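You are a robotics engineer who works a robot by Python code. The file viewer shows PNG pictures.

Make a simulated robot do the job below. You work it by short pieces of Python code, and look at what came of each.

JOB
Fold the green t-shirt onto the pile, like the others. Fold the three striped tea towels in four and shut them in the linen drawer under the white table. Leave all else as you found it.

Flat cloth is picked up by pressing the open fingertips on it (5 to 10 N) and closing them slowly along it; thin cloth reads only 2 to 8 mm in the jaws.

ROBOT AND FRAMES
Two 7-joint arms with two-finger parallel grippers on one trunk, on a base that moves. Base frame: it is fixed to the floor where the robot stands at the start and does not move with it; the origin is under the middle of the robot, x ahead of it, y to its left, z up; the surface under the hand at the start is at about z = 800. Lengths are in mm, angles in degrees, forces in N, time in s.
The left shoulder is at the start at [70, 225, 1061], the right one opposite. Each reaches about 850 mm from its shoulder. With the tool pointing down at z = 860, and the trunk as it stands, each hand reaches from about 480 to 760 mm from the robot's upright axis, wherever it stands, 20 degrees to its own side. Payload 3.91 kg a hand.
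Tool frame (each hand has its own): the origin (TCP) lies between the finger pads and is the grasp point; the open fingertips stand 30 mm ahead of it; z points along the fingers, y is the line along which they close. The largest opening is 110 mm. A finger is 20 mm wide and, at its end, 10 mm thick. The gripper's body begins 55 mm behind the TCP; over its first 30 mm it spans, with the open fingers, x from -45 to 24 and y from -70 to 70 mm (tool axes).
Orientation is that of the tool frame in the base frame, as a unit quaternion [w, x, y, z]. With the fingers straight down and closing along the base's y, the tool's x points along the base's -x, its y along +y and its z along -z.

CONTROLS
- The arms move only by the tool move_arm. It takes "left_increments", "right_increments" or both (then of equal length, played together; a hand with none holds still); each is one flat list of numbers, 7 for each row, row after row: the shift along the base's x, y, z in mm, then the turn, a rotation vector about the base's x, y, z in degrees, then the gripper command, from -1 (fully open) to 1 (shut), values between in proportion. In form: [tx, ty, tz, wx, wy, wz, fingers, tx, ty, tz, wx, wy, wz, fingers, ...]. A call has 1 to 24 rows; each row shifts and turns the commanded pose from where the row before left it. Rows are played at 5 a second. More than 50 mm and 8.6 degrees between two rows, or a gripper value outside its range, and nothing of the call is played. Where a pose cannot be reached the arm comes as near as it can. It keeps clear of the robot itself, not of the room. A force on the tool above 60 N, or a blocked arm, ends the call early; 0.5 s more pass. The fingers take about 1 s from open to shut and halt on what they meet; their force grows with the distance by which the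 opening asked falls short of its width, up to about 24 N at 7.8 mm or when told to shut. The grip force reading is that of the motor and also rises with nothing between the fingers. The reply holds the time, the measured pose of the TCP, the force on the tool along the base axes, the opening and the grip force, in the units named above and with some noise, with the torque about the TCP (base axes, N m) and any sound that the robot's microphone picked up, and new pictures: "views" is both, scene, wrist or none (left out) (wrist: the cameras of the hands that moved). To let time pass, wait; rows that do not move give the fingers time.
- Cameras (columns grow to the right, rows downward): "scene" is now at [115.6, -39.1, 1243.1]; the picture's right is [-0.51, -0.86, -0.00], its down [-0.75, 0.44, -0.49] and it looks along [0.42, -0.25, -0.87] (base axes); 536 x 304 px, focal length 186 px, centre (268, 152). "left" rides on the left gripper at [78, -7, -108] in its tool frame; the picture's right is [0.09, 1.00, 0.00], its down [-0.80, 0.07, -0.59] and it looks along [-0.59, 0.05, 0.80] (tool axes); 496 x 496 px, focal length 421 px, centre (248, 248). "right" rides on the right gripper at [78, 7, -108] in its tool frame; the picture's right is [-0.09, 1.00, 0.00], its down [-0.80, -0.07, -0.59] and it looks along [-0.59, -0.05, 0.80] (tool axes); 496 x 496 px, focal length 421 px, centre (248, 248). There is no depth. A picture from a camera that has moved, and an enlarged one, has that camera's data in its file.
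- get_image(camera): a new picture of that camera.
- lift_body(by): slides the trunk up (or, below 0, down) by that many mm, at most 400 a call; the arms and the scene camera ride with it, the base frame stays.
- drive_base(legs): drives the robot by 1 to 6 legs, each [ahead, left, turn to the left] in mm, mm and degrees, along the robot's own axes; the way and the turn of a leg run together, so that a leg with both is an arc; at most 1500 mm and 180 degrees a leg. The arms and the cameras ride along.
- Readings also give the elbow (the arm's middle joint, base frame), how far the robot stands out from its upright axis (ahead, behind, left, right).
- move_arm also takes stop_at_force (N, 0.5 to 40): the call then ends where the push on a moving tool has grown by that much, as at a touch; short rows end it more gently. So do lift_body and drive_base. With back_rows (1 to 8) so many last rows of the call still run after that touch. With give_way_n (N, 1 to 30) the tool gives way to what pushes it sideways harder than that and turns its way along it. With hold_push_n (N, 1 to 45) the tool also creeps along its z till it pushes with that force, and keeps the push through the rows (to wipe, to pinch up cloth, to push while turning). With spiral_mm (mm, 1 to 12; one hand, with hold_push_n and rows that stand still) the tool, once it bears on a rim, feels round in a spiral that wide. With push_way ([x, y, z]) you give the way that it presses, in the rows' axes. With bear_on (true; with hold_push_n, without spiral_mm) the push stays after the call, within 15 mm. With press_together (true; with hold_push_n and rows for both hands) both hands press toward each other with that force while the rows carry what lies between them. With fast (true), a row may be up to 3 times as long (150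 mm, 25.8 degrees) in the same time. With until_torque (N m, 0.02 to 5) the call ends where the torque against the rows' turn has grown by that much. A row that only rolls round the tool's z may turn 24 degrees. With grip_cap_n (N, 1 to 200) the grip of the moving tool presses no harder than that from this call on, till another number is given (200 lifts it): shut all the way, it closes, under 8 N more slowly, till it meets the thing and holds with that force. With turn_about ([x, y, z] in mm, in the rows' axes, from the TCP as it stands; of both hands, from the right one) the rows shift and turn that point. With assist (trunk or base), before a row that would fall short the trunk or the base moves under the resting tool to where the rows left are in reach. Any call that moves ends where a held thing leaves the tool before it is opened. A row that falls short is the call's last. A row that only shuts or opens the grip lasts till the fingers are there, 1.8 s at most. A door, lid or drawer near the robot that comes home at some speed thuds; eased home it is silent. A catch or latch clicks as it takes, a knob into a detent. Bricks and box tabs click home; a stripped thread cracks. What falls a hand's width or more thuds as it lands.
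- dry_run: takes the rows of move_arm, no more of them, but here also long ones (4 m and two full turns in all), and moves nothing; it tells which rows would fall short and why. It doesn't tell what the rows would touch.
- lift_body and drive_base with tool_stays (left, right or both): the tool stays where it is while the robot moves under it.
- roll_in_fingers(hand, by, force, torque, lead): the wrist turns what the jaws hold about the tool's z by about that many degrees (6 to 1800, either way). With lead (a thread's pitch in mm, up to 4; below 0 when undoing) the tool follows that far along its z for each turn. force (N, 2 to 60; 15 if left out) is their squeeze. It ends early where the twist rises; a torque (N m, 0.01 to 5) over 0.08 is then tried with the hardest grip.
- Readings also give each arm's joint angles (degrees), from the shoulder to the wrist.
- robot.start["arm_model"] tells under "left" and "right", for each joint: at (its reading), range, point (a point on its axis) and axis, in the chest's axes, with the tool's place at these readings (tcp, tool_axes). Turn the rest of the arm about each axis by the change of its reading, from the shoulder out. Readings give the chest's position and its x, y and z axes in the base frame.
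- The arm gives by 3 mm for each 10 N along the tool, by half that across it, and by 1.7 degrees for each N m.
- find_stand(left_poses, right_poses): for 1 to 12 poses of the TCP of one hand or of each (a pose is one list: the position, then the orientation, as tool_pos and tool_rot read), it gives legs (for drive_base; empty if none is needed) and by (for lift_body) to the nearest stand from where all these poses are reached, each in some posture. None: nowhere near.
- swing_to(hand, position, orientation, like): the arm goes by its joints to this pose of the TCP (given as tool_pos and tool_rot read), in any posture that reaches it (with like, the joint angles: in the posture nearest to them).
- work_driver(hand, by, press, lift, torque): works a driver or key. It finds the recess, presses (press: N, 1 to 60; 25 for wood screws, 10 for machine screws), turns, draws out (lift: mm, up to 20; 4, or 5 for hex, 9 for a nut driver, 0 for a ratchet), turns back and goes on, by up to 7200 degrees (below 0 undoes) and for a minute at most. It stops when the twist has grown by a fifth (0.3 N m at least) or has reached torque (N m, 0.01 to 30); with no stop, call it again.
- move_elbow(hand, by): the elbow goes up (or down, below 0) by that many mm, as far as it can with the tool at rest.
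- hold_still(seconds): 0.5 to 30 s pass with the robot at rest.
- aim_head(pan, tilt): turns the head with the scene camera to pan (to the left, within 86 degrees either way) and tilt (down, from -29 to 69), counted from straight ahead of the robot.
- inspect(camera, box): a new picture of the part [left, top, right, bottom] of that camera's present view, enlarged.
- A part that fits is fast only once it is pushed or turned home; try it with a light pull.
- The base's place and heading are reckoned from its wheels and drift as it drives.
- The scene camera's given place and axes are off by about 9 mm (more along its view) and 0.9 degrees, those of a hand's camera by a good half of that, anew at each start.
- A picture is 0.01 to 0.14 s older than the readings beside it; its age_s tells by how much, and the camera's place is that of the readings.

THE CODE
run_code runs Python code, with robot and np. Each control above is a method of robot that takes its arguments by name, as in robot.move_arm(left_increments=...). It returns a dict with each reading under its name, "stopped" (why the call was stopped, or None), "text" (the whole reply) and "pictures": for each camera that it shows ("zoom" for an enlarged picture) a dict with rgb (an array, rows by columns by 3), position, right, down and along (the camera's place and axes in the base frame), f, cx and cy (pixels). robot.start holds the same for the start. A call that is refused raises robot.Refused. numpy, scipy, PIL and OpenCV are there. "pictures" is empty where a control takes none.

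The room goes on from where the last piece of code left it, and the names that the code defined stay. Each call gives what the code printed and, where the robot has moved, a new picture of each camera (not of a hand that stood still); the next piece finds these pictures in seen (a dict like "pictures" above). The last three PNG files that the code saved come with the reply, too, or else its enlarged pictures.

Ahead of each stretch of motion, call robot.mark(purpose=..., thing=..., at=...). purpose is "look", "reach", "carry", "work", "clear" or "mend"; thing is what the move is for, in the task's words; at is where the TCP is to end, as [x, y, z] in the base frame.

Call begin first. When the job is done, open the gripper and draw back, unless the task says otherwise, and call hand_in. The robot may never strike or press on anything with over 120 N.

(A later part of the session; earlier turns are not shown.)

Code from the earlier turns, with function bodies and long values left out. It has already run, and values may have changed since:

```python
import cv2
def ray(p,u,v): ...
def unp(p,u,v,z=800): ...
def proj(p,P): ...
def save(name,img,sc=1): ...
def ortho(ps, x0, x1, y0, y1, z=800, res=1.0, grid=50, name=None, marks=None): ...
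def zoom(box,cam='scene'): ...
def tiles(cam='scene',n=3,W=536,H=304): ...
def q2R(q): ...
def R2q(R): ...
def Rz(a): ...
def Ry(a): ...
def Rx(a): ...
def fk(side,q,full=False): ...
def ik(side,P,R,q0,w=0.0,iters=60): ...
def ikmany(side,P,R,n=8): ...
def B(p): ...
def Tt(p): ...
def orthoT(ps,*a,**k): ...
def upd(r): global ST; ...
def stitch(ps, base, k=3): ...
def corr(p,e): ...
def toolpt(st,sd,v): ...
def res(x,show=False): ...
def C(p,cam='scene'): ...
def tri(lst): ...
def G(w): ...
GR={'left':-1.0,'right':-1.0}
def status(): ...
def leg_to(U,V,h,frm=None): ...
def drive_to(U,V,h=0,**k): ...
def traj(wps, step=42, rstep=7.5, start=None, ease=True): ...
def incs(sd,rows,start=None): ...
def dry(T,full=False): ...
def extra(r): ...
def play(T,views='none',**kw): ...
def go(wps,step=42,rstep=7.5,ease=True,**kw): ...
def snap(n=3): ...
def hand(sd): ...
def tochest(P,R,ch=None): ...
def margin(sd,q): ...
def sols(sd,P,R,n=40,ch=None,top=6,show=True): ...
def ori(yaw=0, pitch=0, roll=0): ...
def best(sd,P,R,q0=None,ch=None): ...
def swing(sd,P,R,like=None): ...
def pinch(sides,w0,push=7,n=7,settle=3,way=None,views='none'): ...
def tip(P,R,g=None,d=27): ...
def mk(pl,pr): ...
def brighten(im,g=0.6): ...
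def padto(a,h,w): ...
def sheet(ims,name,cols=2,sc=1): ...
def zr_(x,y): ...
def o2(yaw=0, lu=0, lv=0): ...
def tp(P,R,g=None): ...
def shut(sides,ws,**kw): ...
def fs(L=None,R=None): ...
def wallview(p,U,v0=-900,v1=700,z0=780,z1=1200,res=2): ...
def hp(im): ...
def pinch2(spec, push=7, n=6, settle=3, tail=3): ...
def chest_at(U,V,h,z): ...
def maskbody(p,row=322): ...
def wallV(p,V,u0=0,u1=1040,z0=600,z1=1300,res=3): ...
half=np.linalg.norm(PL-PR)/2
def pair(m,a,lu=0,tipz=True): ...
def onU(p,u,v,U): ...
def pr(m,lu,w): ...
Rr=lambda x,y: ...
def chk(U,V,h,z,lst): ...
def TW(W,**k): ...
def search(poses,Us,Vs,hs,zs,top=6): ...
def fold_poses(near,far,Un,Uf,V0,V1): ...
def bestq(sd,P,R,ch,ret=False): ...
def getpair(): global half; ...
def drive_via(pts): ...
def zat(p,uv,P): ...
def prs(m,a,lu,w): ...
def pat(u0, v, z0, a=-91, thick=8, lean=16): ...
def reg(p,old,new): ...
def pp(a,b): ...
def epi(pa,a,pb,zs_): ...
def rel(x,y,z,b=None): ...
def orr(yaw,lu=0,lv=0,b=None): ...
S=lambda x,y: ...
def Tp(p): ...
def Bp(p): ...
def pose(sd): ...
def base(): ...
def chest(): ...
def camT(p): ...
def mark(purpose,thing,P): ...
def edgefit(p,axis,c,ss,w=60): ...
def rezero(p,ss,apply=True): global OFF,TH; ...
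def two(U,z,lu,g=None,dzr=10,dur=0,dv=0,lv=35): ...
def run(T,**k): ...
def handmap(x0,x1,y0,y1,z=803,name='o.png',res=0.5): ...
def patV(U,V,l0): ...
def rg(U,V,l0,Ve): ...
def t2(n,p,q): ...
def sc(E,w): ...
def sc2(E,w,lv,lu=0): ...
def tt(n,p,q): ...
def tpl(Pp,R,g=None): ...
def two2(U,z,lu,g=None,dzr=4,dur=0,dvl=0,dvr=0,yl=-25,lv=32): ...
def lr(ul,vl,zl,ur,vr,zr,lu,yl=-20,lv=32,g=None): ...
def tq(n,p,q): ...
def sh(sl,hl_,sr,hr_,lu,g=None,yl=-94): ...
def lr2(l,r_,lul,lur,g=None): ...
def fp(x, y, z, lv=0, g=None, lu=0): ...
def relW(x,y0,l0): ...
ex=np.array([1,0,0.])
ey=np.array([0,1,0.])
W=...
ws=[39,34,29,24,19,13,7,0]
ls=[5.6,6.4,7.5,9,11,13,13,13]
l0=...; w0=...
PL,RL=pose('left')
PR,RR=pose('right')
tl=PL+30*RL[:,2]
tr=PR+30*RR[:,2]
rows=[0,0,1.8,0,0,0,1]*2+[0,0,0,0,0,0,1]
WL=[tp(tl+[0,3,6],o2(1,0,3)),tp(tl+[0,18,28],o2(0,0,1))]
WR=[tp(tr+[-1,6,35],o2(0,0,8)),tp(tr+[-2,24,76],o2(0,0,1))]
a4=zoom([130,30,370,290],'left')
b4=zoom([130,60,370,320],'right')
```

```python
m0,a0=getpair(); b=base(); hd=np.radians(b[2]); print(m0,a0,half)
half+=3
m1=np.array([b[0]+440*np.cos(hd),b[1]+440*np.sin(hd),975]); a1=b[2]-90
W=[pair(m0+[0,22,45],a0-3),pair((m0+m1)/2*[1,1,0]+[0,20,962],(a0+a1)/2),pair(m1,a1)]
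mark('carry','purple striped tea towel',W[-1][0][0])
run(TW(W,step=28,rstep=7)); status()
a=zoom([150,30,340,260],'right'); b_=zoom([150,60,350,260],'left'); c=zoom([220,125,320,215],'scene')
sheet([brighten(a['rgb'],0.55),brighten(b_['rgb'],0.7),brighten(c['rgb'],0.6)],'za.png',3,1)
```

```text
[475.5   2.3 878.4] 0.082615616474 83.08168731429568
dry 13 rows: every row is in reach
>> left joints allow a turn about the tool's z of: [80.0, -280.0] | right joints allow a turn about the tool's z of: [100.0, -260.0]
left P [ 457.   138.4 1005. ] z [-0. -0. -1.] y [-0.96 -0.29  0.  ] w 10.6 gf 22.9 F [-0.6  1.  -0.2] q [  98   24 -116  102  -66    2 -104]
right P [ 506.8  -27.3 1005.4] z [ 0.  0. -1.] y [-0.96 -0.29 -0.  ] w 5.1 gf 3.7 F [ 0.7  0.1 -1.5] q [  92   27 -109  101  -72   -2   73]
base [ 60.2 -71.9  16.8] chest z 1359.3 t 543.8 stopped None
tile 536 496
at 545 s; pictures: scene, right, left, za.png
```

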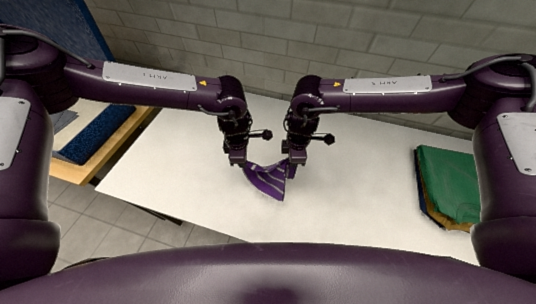

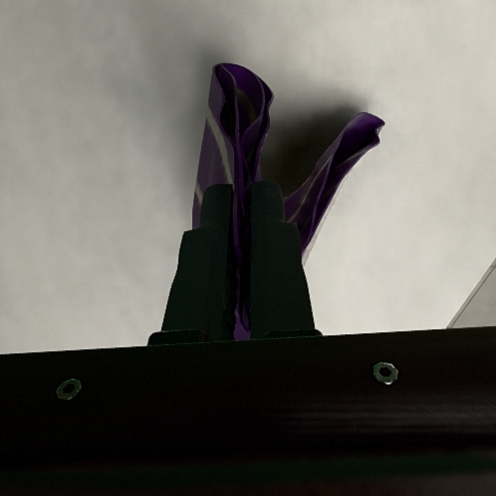

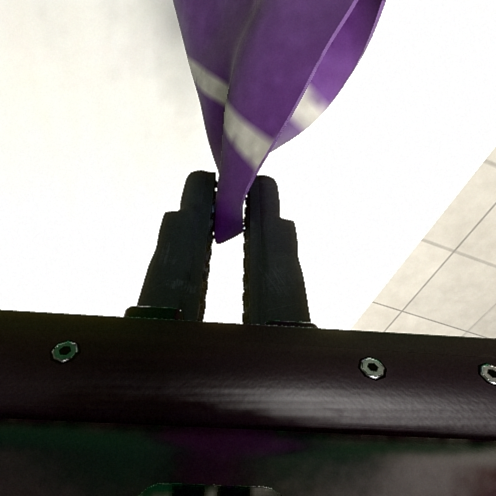

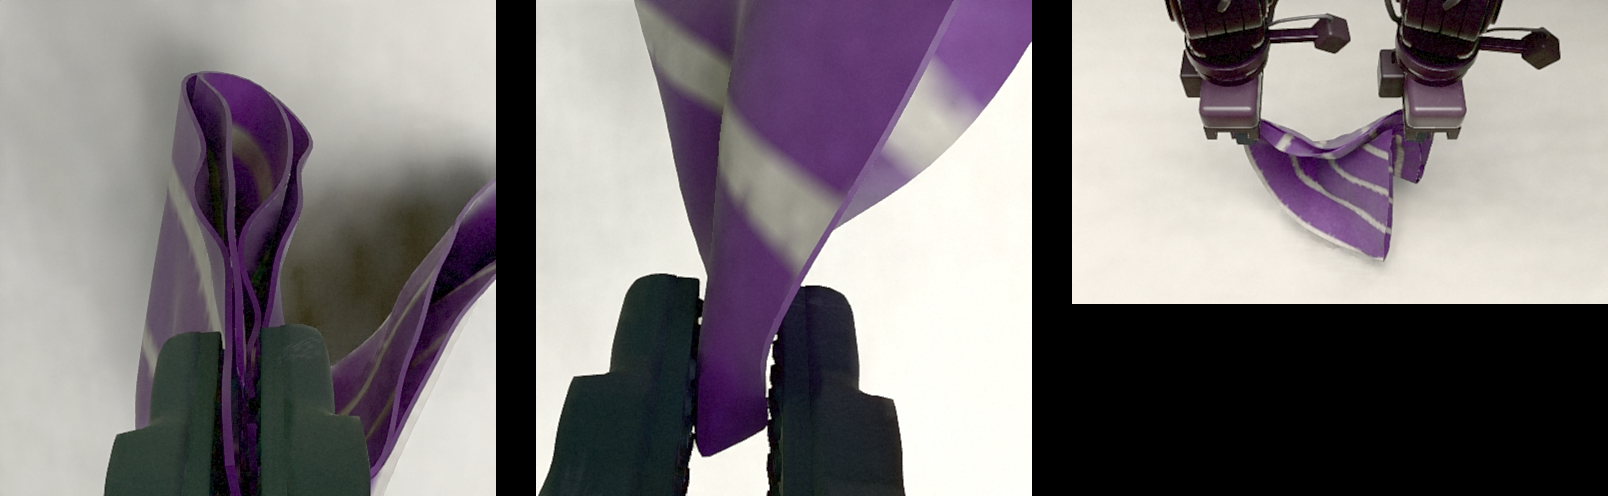

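```python
c4=zoom([228,150,312,210],'scene'); b4=zoom([180,40,400,270],'right')
save('zb.png',cv2.resize(brighten(c4['rgb'],0.5),None,fx=2.4,fy=2.4)); save('za.png',cv2.resize(brighten(b4['rgb'],0.45),None,fx=1.8,fy=1.8))
```

```text
at 545 s; pictures: zb.png, za.png
```

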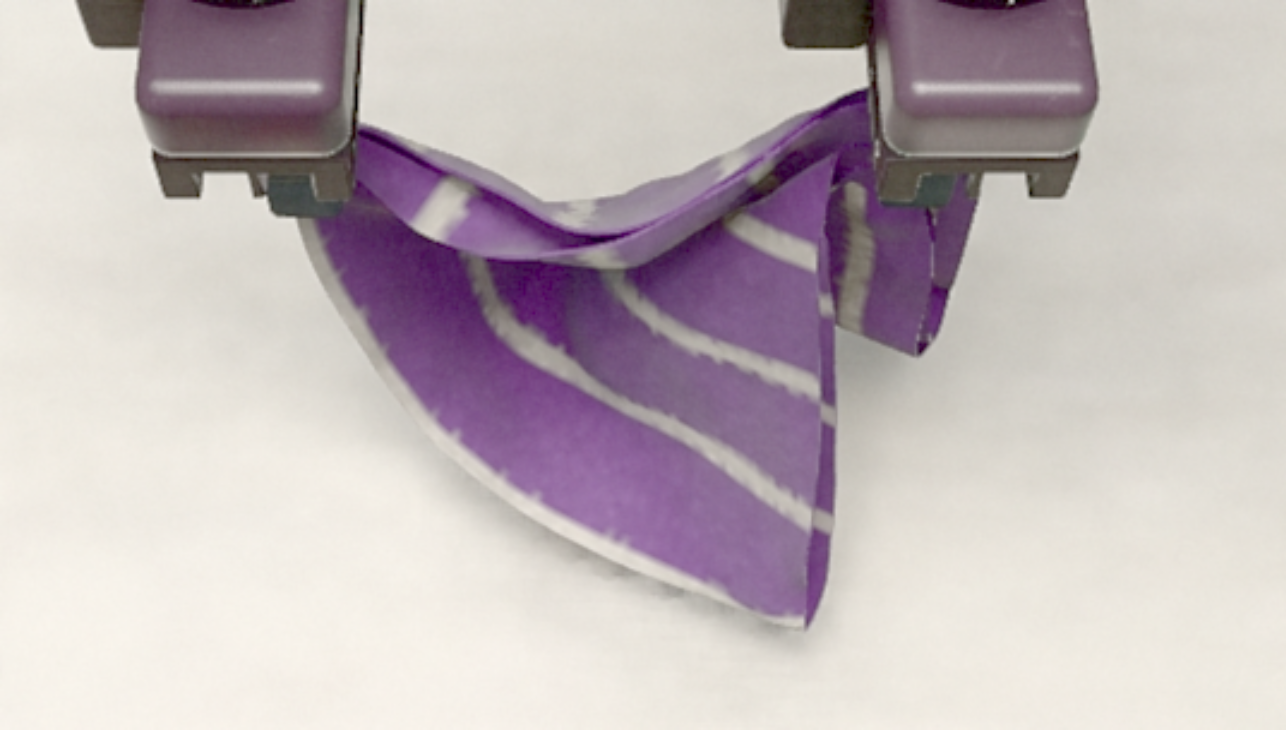

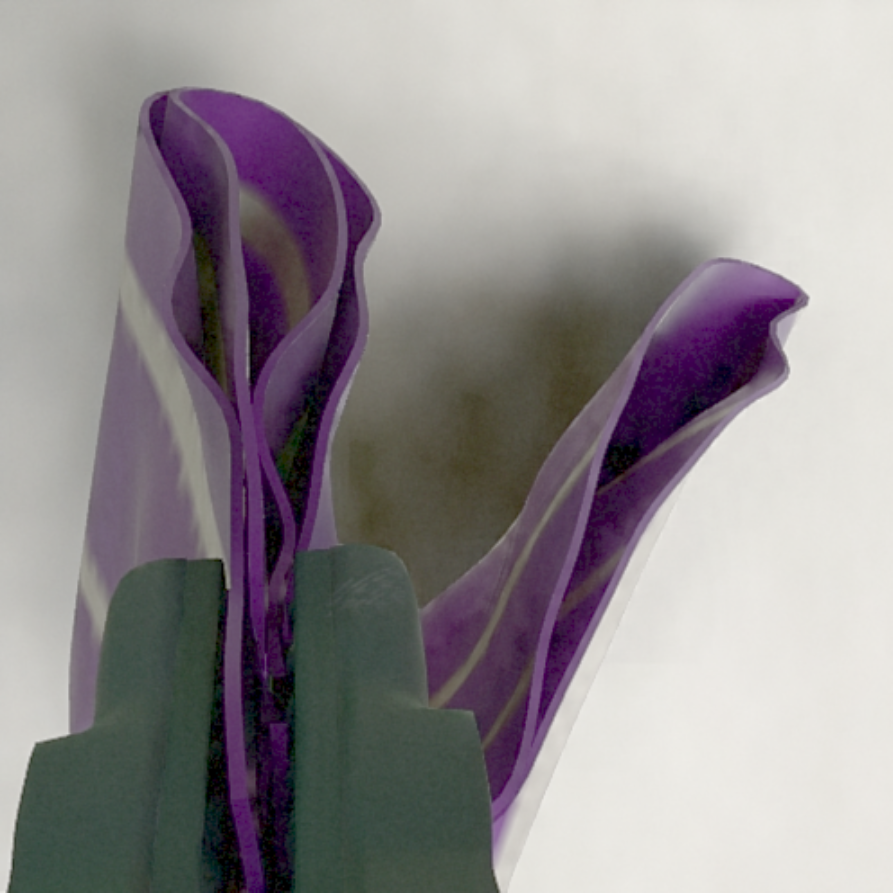

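```python
cr=C(b4,'right'); cs=C(c4,'scene')
b=base(); hd=np.radians(b[2]); av=np.array([np.cos(hd),np.sin(hd),0]); lv_=np.array([-np.sin(hd),np.cos(hd),0]); O=np.array([b[0],b[1],0])
def loc(P): return np.array([(P-O)@av,(P-O)@lv_,P[2]]).round(1)
def t3(n,p,q):
    P,e=tri([(cr,(p[0]/1.8,p[1]/1.8)),(cs,(q[0]/2.4,q[1]/2.4))]); print(n,P,'local',loc(P),e); return P
t3('P2',(806,298),(806,629)); t3('P2b',(788,372),(808,520)); t3('stripe4 end',(735,408),(808,520)); t3('outer s4',(720,260),(830,560));t3('MQ',(378,218),(920,356)); t3('MQb',(165,92),(945,300))
for s in ('left','right'):
    P,R=pose(s); print(s,loc(P+30*R[:,2]))
for zz in (800,820,840): print(zz,[loc(unp(cs,q[0]/2.4,q[1]/2.4,zz)) for q in [(806,629),(640,565),(440,440),(305,235)]])
```

```text
P2 [415.1 -31.  830.3] local [351.6 -63.2 830.3] [0.2, 0.1]
P2b [431.7 -27.4 874.7] local [368.6 -64.6 874.7] [18.6, 6.5]
stripe4 end [434.8 -23.4 871.3] local [372.7 -61.7 871.3] [1.5, 0.5]
outer s4 [435.4 -34.6 839.5] local [370.1 -72.5 839.5] [6.9, 2.5]
MQ [495.5 -43.5 880.3] local [425.  -98.3 880.3] [4.3, 1.4]
MQb [527.5 -48.1 859.4] local [ 454.3 -111.9  859.4] [2.1, 0.7]
left [440.5  86.9 975. ]
right [440.6 -86.1 975.4]
800 [array([361.2, -66.1, 800. ]), array([383.2, -10.8, 800. ]), array([428.2,  58.6, 800. ]), array([508.3, 111.3, 800. ])]
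820 [array([354.9, -64.1, 820. ]), array([376.3, -10.3, 820. ]), array([420.1,  57.3, 820. ]), array([498. , 108.5, 820. ])]
840 [array([348.6, -62.2, 840. ]), array([369.4,  -9.8, 840. ]), array([412. ,  55.9, 840. ]), array([487.7, 105.7, 840. ])]
at 545 s; pictures: none, as the robot has not moved
```

```python
def lp(a,l,z,lu=0,g=None,hf=86):
    R=Rz(b[2])@o2(-90,lu)
    return tp(O+a*av+(l+hf)*lv_+[0,0,z],R,g),tp(O+a*av+(l-hf)*lv_+[0,0,z],R,g)
W=[lp(446,-6,950),lp(462,-30,925),lp(468,-62,908)]
mark('mend','purple striped tea towel',W[-1][0][0])
run(TW(W,step=18)); status()
c4=zoom([228,150,332,225],'scene'); b4=zoom([150,20,460,330],'right')
save('zb.png',cv2.resize(brighten(c4['rgb'],0.5),None,fx=2.2,fy=2.2)); save('za.png',cv2.resize(brighten(b4['rgb'],0.45),None,fx=1.4,fy=1.4))
```

```text
dry 7 rows: every row is in reach
>> left joints allow a turn about the tool's z of: [80.0, -290.0] | right joints allow a turn about the tool's z of: [120.0, -240.0]
left P [501.1  85.2 937.4] z [-0. -0. -1.] y [-0.96 -0.29  0.  ] w 10.6 gf 22.5 F [-1.2  1.5 -1.5] q [  88    9 -118   82  -62    2 -106]
right P [550.6 -79.1 937.3] z [-0.  0. -1.] y [-0.96 -0.29 -0.  ] w 5.1 gf 4.3 F [ 0.   2.  -0.3] q [  87   32 -116   92  -62   -4   60]
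base [ 60.2 -71.9  16.8] chest z 1357.8 t 547.3 stopped None
at 547 s; pictures: scene, right, left, zb.png, za.png
```

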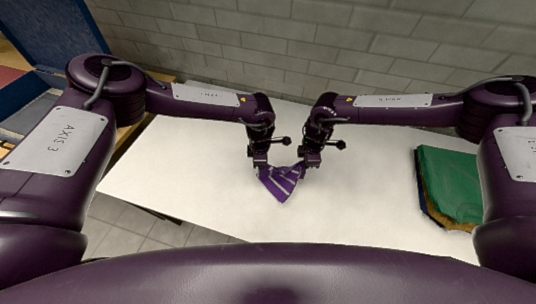

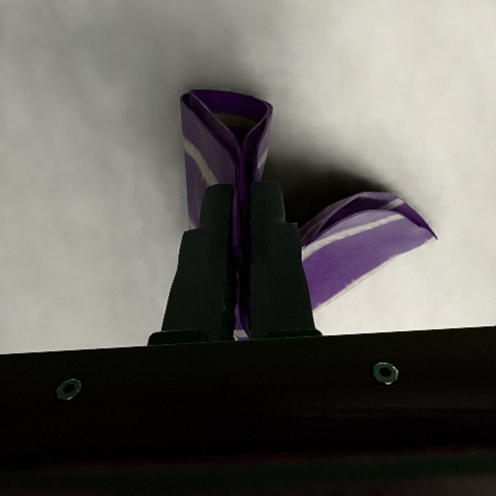

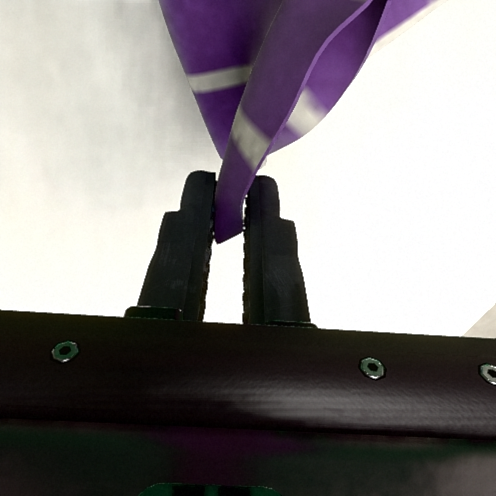

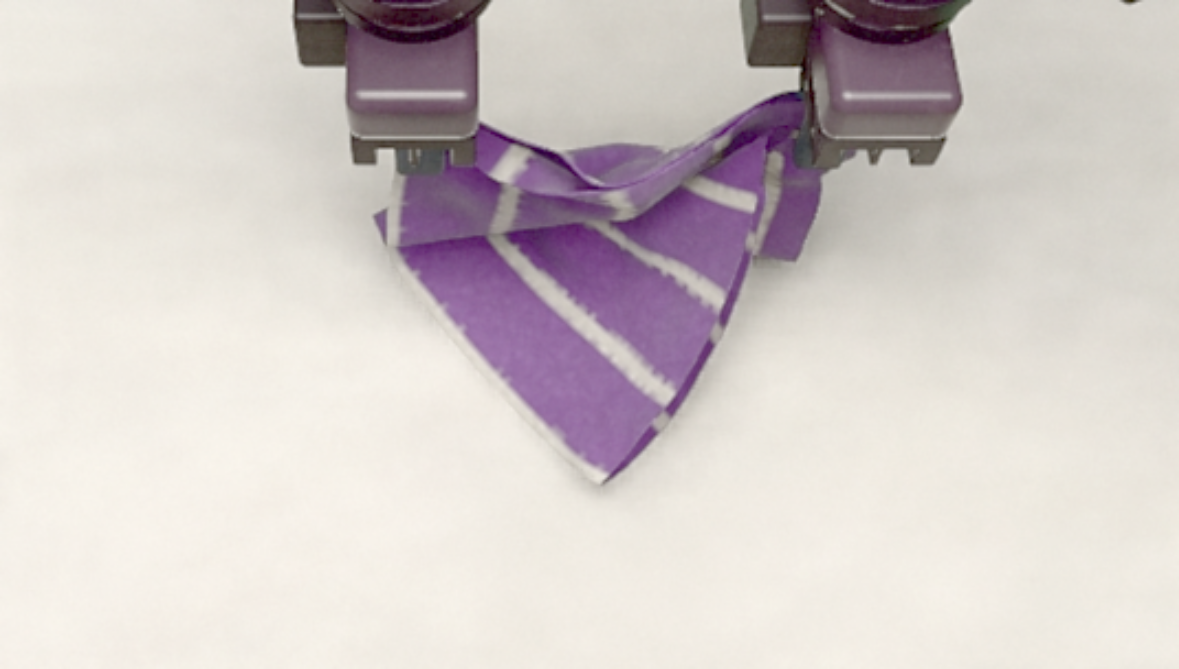

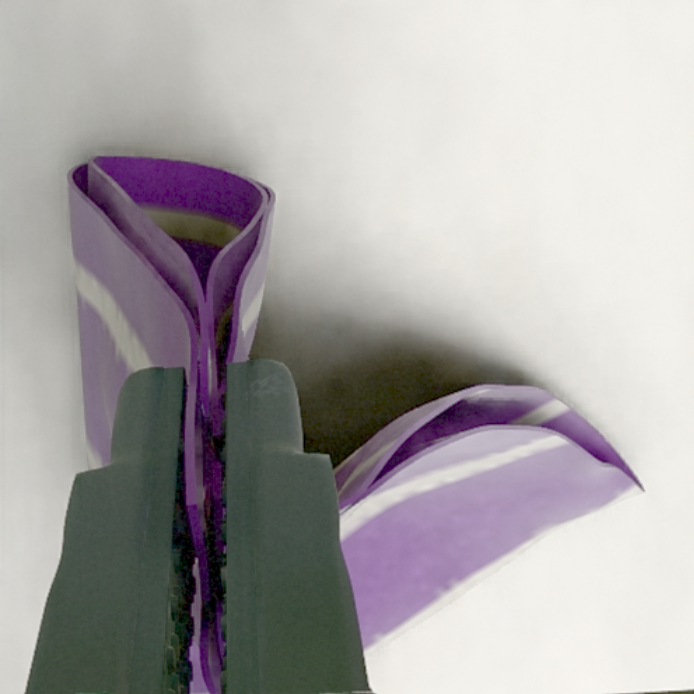

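```python
cr=C(b4,'right'); cs=C(c4,'scene')
def t3(n,p,q):
    P,e=tri([(cr,(p[0]/1.4,p[1]/1.4)),(cs,(q[0]/2.2,q[1]/2.2))]); print(n,P,'local',loc(P),e); return P
t3('P2',(643,490),(604,485)); t3('MQ',(274,192),(796,261))
for q in [(604,485),(500,380),(390,250),(374,217)]: print(q,loc(unp(cs,q[0]/2.2,q[1]/2.2,803)))
Hs=snap(); ortho(Hs,300,680,-160,240,z=803,res=0.6,grid=50,name='o.png')
```

```text
P2 [409.3 -26.5 810.6] local [347.4 -57.2 810.6] [1.6, 0.7]
MQ [538.9 -89.1 813.4] local [ 453.4 -154.5  813.4] [1.4, 0.5]
(604, 485) [349.2 -58.3 803. ]
(500, 380) [398.3 -12.  803. ]
(390, 250) [464.   40.8 803. ]
(374, 217) [481.7  49.1 803. ]
at 547 s; pictures: o.png
```

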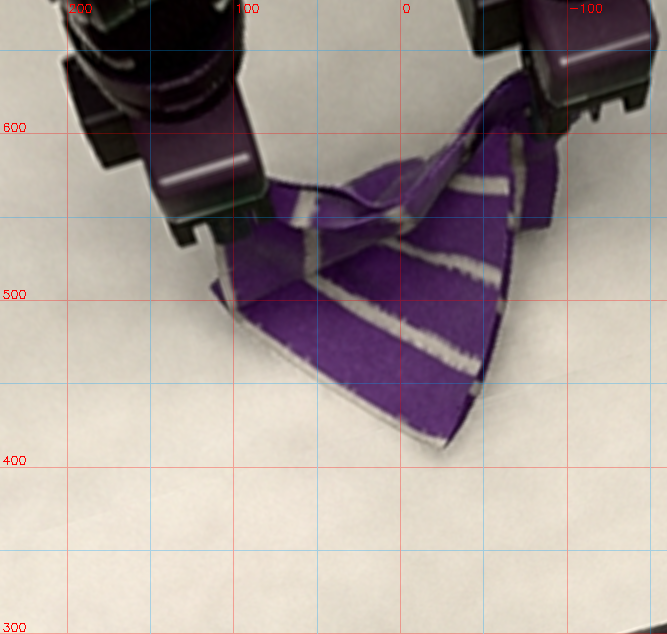

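```python
def lp(a,l,z,lu=0,g=None,hf=86,rot=0,dzr=0):
    R=Rz(b[2]+rot)@o2(-90,lu); d=Rz(rot)@lv_*hf
    return tp(O+a*av+l*lv_+d+[0,0,z],R,g),tp(O+a*av+l*lv_-d+[0,0,z+dzr],R,g)
W=[lp(452,-88,890,3,rot=3),lp(418,-108,864,8,rot=8,dzr=-4)]
mark('mend','purple striped tea towel',W[-1][0][0])
run(TW(W,step=18))
r=upd(robot.drive_base(legs=[[0,-110,0]])); status()
Hs=snap(); ortho(Hs,300,700,-320,100,z=803,res=0.6,grid=50,name='o.png')
```

```text
dry 7 rows: every row is in reach
>> left joints allow a turn about the tool's z of: [100.0, -280.0] | right joints allow a turn about the tool's z of: [140.0, -230.0]
left P [484.8 -87.3 894.2] z [ 0.12  0.06 -0.99] y [-0.9  -0.4  -0.14] w 10.6 gf 23.2 F [-0.3  1.4 -0.9] q [  81    2 -119   87  -61  -16  -87]
right P [ 556.5 -244.6  888.9] z [ 0.12  0.05 -0.99] y [-0.9  -0.41 -0.13] w 5.1 gf 3.2 F [-0.8  0.2  0.2] q [  83   43 -123  103  -49  -19   48]
base [  89.  -177.5   16.5] chest z 1357.9 t 551.6 stopped None
at 552 s; pictures: scene, right, left, o.png
```

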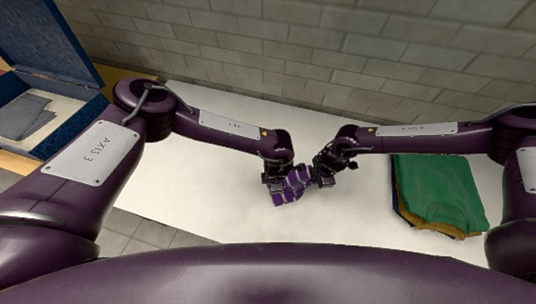

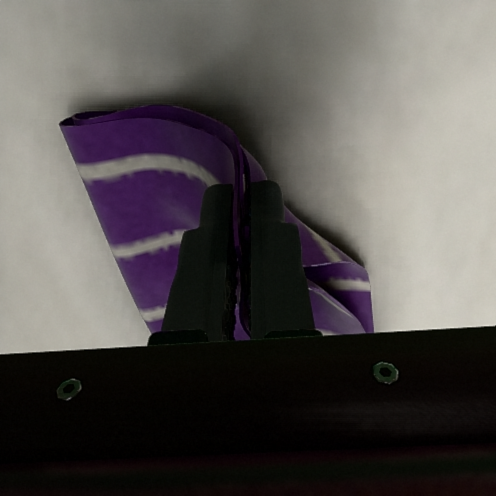

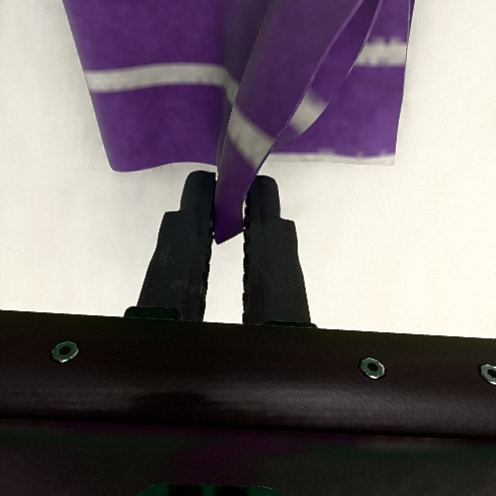

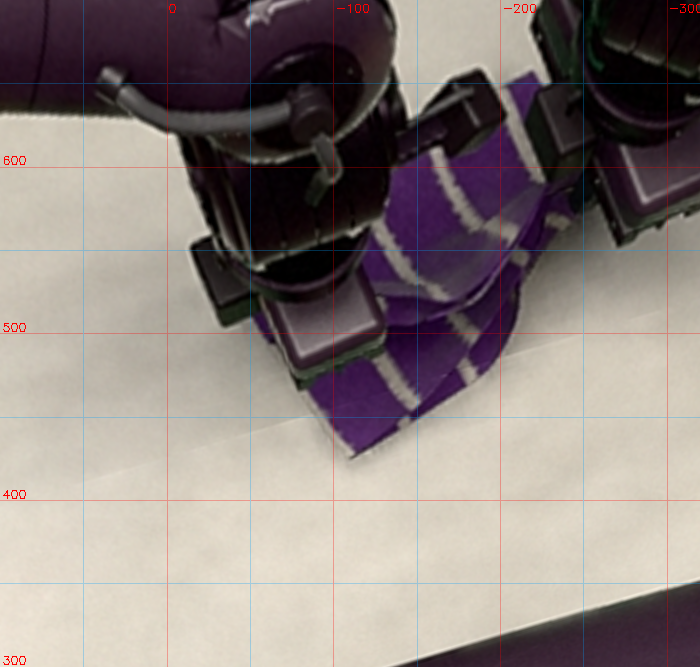

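```python
hl=hand('left'); hr=hand('right')
P2=unp(hl,394,165,803); MP=unp(hl,112,168,806); E2=unp(hl,412,10,803); MQ=unp(hr,60,124,808)
print(P2,MP,E2,MQ,np.linalg.norm(P2-MP), np.degrees(np.arctan2(*(MP-P2)[[1,0]])), np.degrees(np.arctan2(*(E2-P2)[[1,0]])), np.degrees(np.arctan2(*(MQ-MP)[[1,0]])))
for s in ('left','right'):
    P,R=pose(s); print(s,P+30*R[:,2])
a4=zoom([60,0,430,260],'left'); save('za.png',cv2.resize(brighten(a4['rgb'],0.6),None,fx=1.8,fy=1.8))
```

```text
[ 422. -107.  803.] [544.2 -28.4 806. ] [ 459.7 -162.   803. ] [ 654.1 -215.9  808. ] 145.38290346821728 32.74311983386659 -55.5667704510485 -59.63829321623264
left [488.5 -85.5 864.5]
right [ 560.2 -243.   859.2]
at 552 s; pictures: za.png
```

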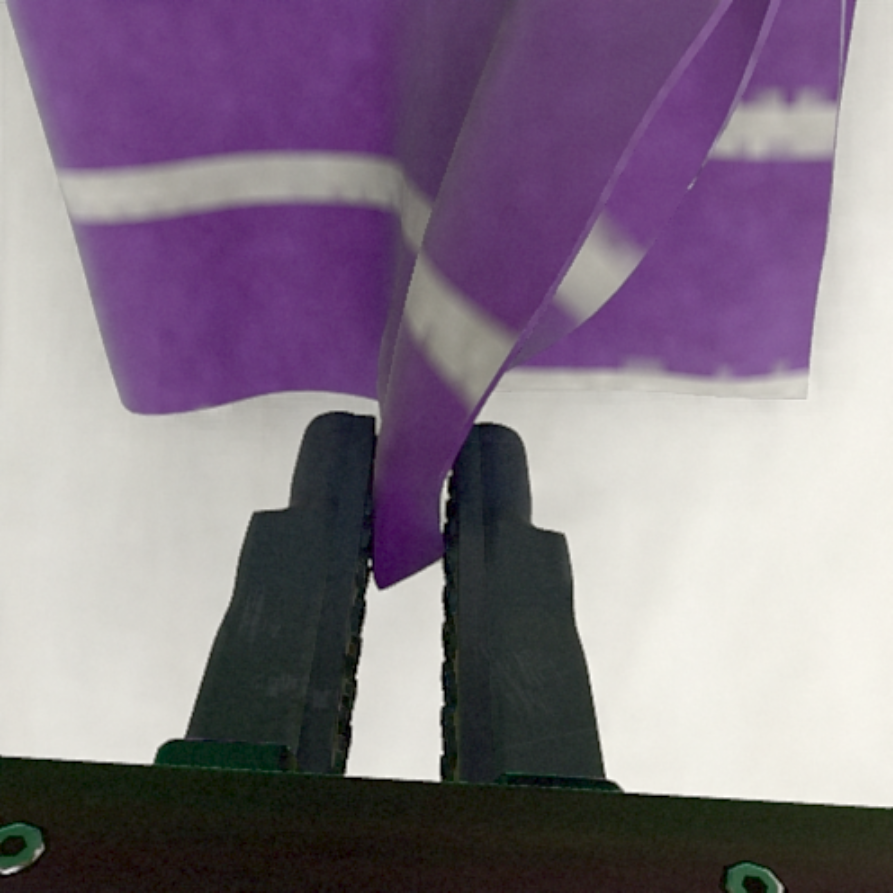

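```python
ya=-57.5; ex=np.array([np.cos(np.radians(ya)),np.sin(np.radians(ya)),0]); ey=np.array([-ex[1],ex[0],0]); F_=np.array([422,-107,0.])
WL=[fp(17,46,838,10,1.0),fp(16,28,816,11,1.0)]; WR=[fp(188,38,845,8,1.0),fp(187,34,836,8,1.0)]
mark('mend','purple striped tea towel',fp(16,17,806,5)[0])
run(traj({'left':WL,'right':WR},step=16))
W=[fp(16,26,815,9,G(20)),fp(16,19,819,5,G(42)),fp(16,16.5,817,5,G(45)),fp(16,16.5,808,5,G(45))]
run(traj({'left':W},step=5,rstep=3)); status()
a4=zoom([110,40,370,300],'left'); c4=zoom([255,175,315,220],'scene')
sheet([brighten(a4['rgb'],0.6),brighten(c4['rgb'],0.55)],'za.png',2,1.6)
```

```text
dry 5 rows: every row is in reach
>> left joints allow a turn about the tool's z of: [110.0, -360.0] | right joints allow a turn about the tool's z of: [150.0, -220.0]
dry 6 rows: every row is in reach
>> left joints allow a turn about the tool's z of: [110.0, -360.0]
left P [ 442.4 -112.2  837.7] z [ 0.08  0.05 -1.  ] y [-0.84 -0.53 -0.09] w 44.8 gf 0.1 F [0.3 0.3 1.3] q [  72   -2 -121   82  -58  -20  -79]
right P [ 547.1 -247.6  866. ] z [ 0.12  0.07 -0.99] y [-0.83 -0.53 -0.14] w 5.1 gf 3.0 F [ 0.3  0.  -0.1] q [  81   43 -125  101  -44  -19   38]
base [  88.9 -177.4   16.5] chest z 1357.9 t 554.8 stopped None
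tile 536 496
at 555 s; pictures: scene, right, left, za.png
```

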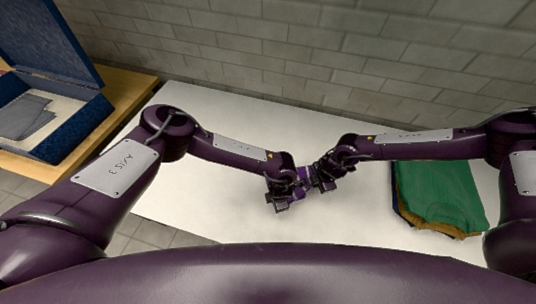

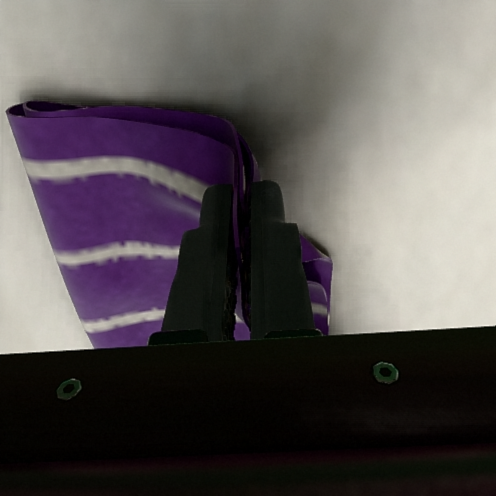

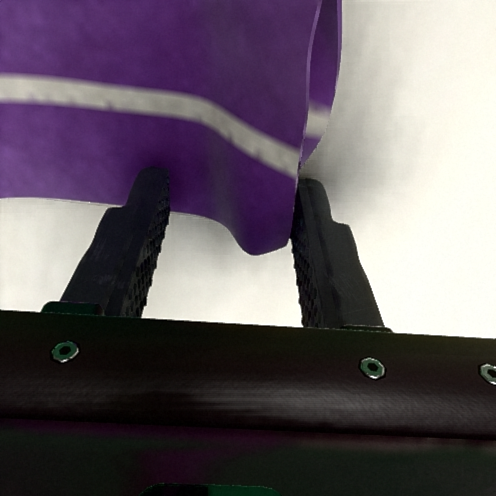

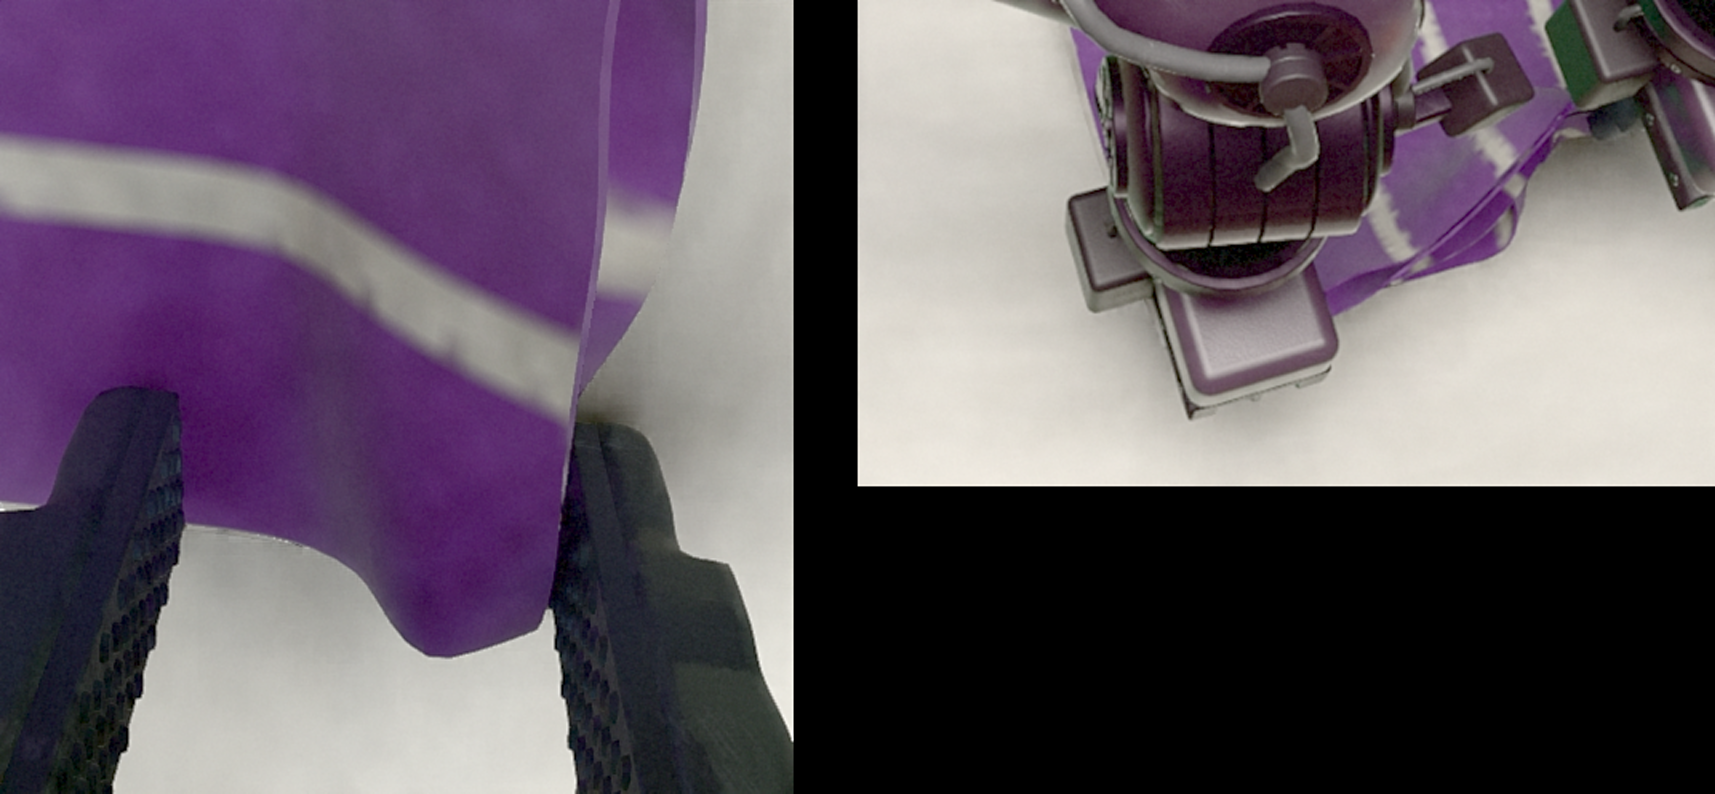

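```python
c4=zoom([280,185,312,210],'scene'); cs=C(c4,'scene')
im=ortho(cs,400,540,-240,-90,z=801,res=0.18,grid=None)
P,R=pose('left'); t=P+30*R[:,2]; o_=t+22.4*R[:,1]
def px(Pq): return (int((-90-Pq[1])/0.18),int((540-Pq[0])/0.18))
im=np.ascontiguousarray(brighten(im,0.55))
for y in (0,): cv2.line(im,px(F_+y*ey-10*ex),px(F_+y*ey+130*ex),(255,255,0),1)
cv2.line(im,px(o_-10*ex),px(o_+10*ex),(255,0,0),2); cv2.line(im,px(o_-10*ex),px(o_+120*ex),(255,0,0),1)
save('za.png',im); print((o_-F_)@ex,(o_-F_)@ey,o_[2])
```

```text
15.470203513137271 -5.130984333557727 805.7668774766842
at 555 s; pictures: za.png
```

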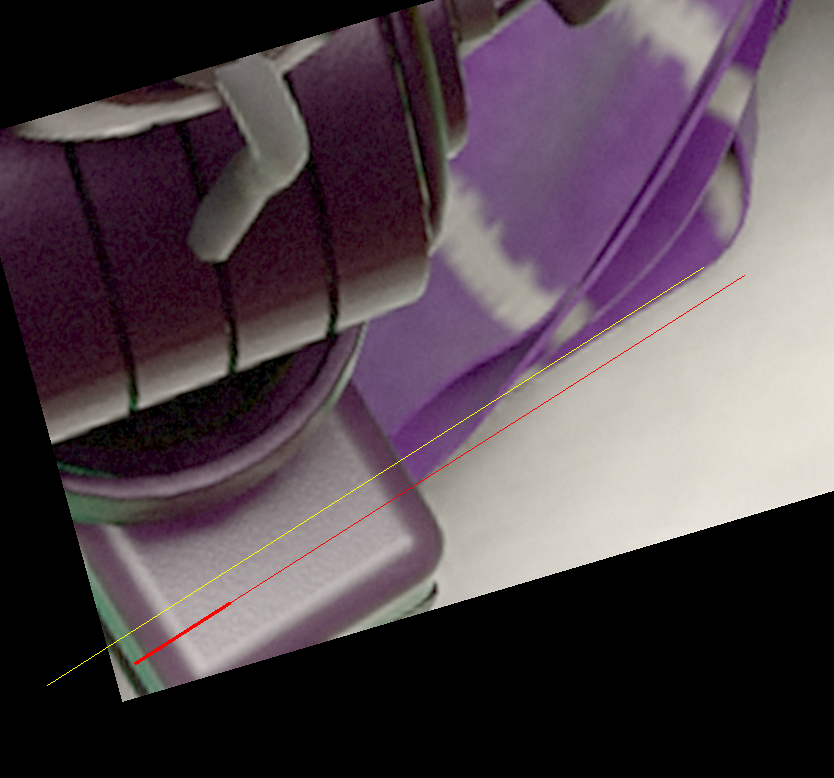

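```python
ws=[40,35,30,25,19,13,7,0]; ls=[5.5,6.2,7.2,8.7,11,13,13,13]; l0=5.0; w0=45
rows=[[0,0,-2,0,0,0,G(45)]]*2+[[0,0,0,0,0,0,G(45)]]*4
for w,l in zip(ws,ls):
    dy=(w0-w)*0.42-30*(np.sin(np.radians(l))-np.sin(np.radians(l0))); rows.append(list(B(ey*dy))+list(B(ex)*(l-l0))+[G(w)]); l0=l; w0=w
rows+=[[0,0,0,0,0,0,1]]*3
r=upd(robot.move_arm(left_increments=[float(a) for q in rows for a in q],views='none',hold_push_n=10)); GR['left']=1.0; status()
a5=zoom([150,80,330,300],'left')
r=upd(robot.move_arm(left_increments=[0,0,1.8,0,0,0,1]*2+[0,0,0,0,0,0,1]*2,views='none')); status()
PL,RL=pose('left'); tl=PL+30*RL[:,2]; x_,y_=(tl-F_)@ex,(tl-F_)@ey; print(x_,y_,tl[2])
run(traj({'left':[fp(x_,y_+2,836,8,1.0)]},step=10)); status()
a4=zoom([110,40,370,300],'left'); c4=zoom([255,175,315,220],'scene')
sheet([brighten(a5['rgb'],0.55),brighten(a4['rgb'],0.55),brighten(c4['rgb'],0.55)],'za.png',3,1.2)
```

```text
left P [ 452.4 -106.8  832.3] z [ 0.18  0.11 -0.98] y [-0.83 -0.52 -0.22] w 8.0 gf 4.3 F [-6.2 -2.2  8. ] q [  71   -4 -124   81  -58  -26  -77]
right P [ 546.6 -247.7  866.3] z [ 0.12  0.07 -0.99] y [-0.83 -0.53 -0.14] w 5.1 gf 3.9 F [0.2 0.5 0.8] q [  81   43 -125  101  -44  -19   38]
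base [  88.9 -177.4   16.5] chest z 1358.0 t 558.4 stopped None
left P [ 455.6 -104.3  833.3] z [ 0.19  0.12 -0.97] y [-0.82 -0.52 -0.23] w 4.8 gf 24.0 F [-0.7  1.7  0.3] q [  72   -4 -124   81  -59  -27  -76]
right P [ 547.2 -247.2  866.1] z [ 0.12  0.07 -0.99] y [-0.83 -0.53 -0.14] w 5.1 gf 3.2 F [0.2 0.2 0.6] q [  81   43 -125  101  -44  -19   38]
base [  89.  -177.4   16.5] chest z 1357.9 t 559.3 stopped None
15.783714485139475 36.59453905124046 804.0952420288783
dry 5 rows: every row is in reach
>> left joints allow a turn about the tool's z of: [110.0, -360.0]
left P [ 459.2 -102.8  866.2] z [ 0.11  0.07 -0.99] y [-0.83 -0.53 -0.14] w 4.5 gf 23.5 F [ 0.   0.6 -0.1] q [  75    0 -119   85  -62  -20  -77]
right P [ 547.2 -247.3  865.9] z [ 0.12  0.07 -0.99] y [-0.83 -0.53 -0.14] w 5.1 gf 3.5 F [0.3 0.2 0.6] q [  81   43 -125  101  -44  -19   38]
base [  88.9 -177.4   16.5] chest z 1357.9 t 560.6 stopped None
tile 536 496
at 561 s; pictures: scene, left, za.png
```

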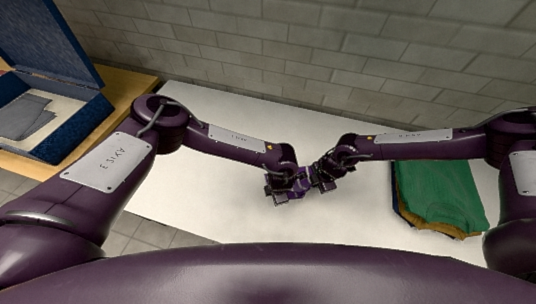

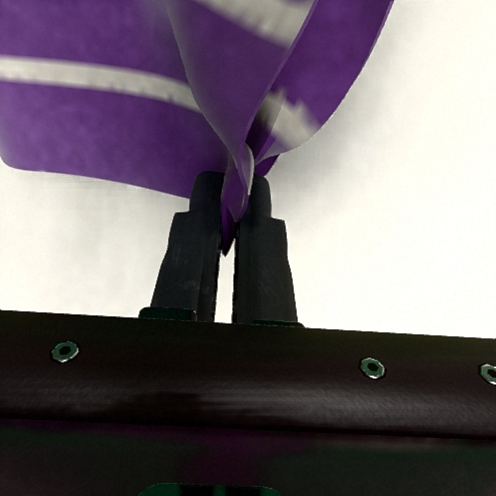

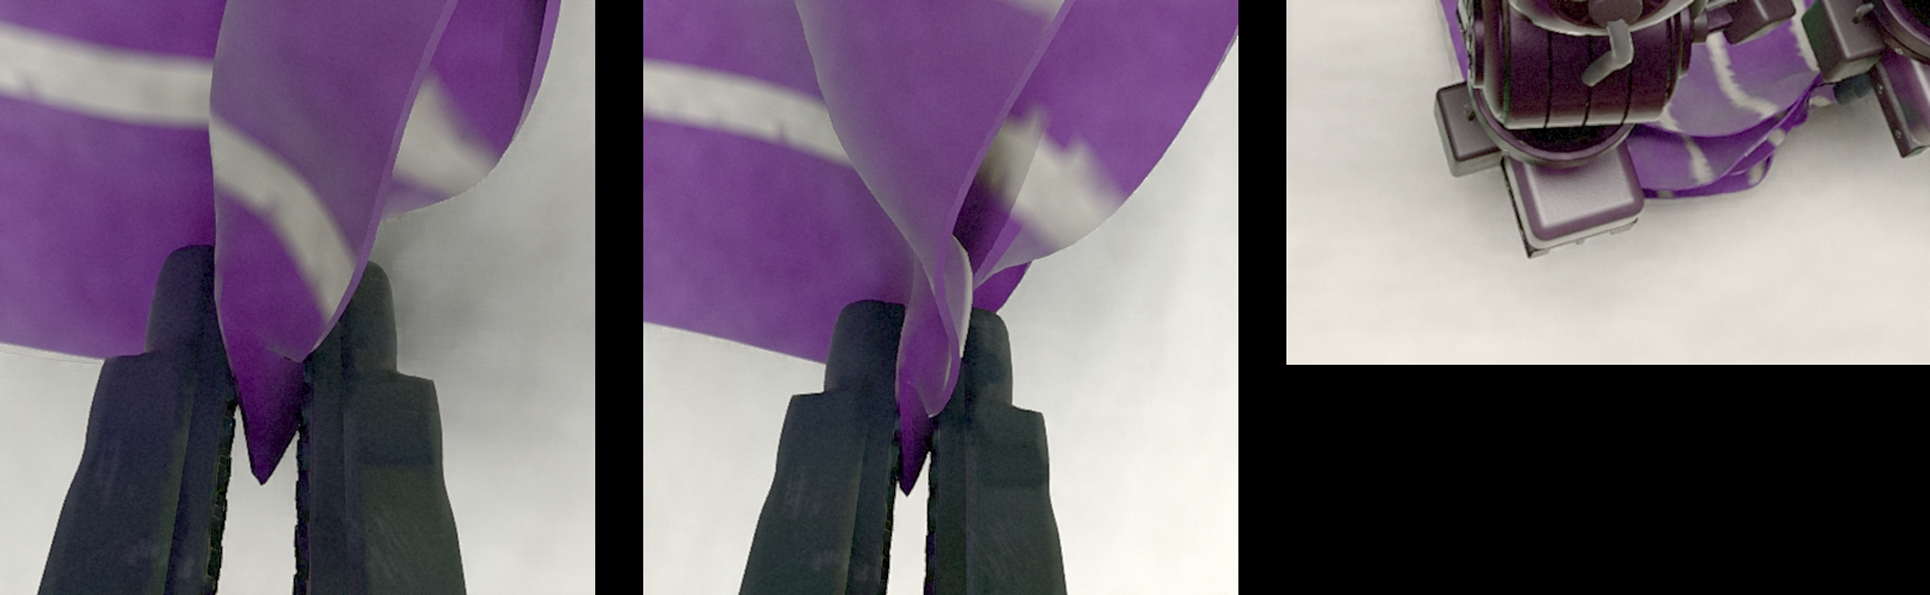

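```python
WL=[fp(x_-1,y_+12,862,4,1.0),fp(x_-3,y_+34,890,0,1.0)]; WR=[fp(188,46,862,4,1.0),fp(189,70,890,0,1.0)]
mark('carry','purple striped tea towel',WL[-1][0])
run(traj({'left':WL,'right':WR},step=18)); status()
a4=zoom([60,20,420,300],'left'); c4=zoom([255,170,335,222],'scene')
sheet([brighten(a4['rgb'],0.55),brighten(c4['rgb'],0.55)],'za.png',2,1.6)
```

```text
dry 5 rows: every row is in reach
>> left joints allow a turn about the tool's z of: [110.0, -260.0] | right joints allow a turn about the tool's z of: [140.0, -220.0]
left P [488.8 -78.9 919.7] z [ 0. -0. -1.] y [-0.84 -0.54 -0.  ] w 4.5 gf 23.7 F [-0.8  0.5 -1.7] q [  82    6 -113   86  -65   -7  -84]
right P [ 582.1 -228.2  920.2] z [ 0.  0. -1.] y [-0.85 -0.53  0.  ] w 5.1 gf 4.0 F [ 0.2  0.3 -0.7] q [  87   37 -119   95  -59   -5   41]
base [  88.9 -177.4   16.5] chest z 1357.8 t 562.3 stopped None
tile 536 496
at 562 s; pictures: scene, right, left, za.png
```

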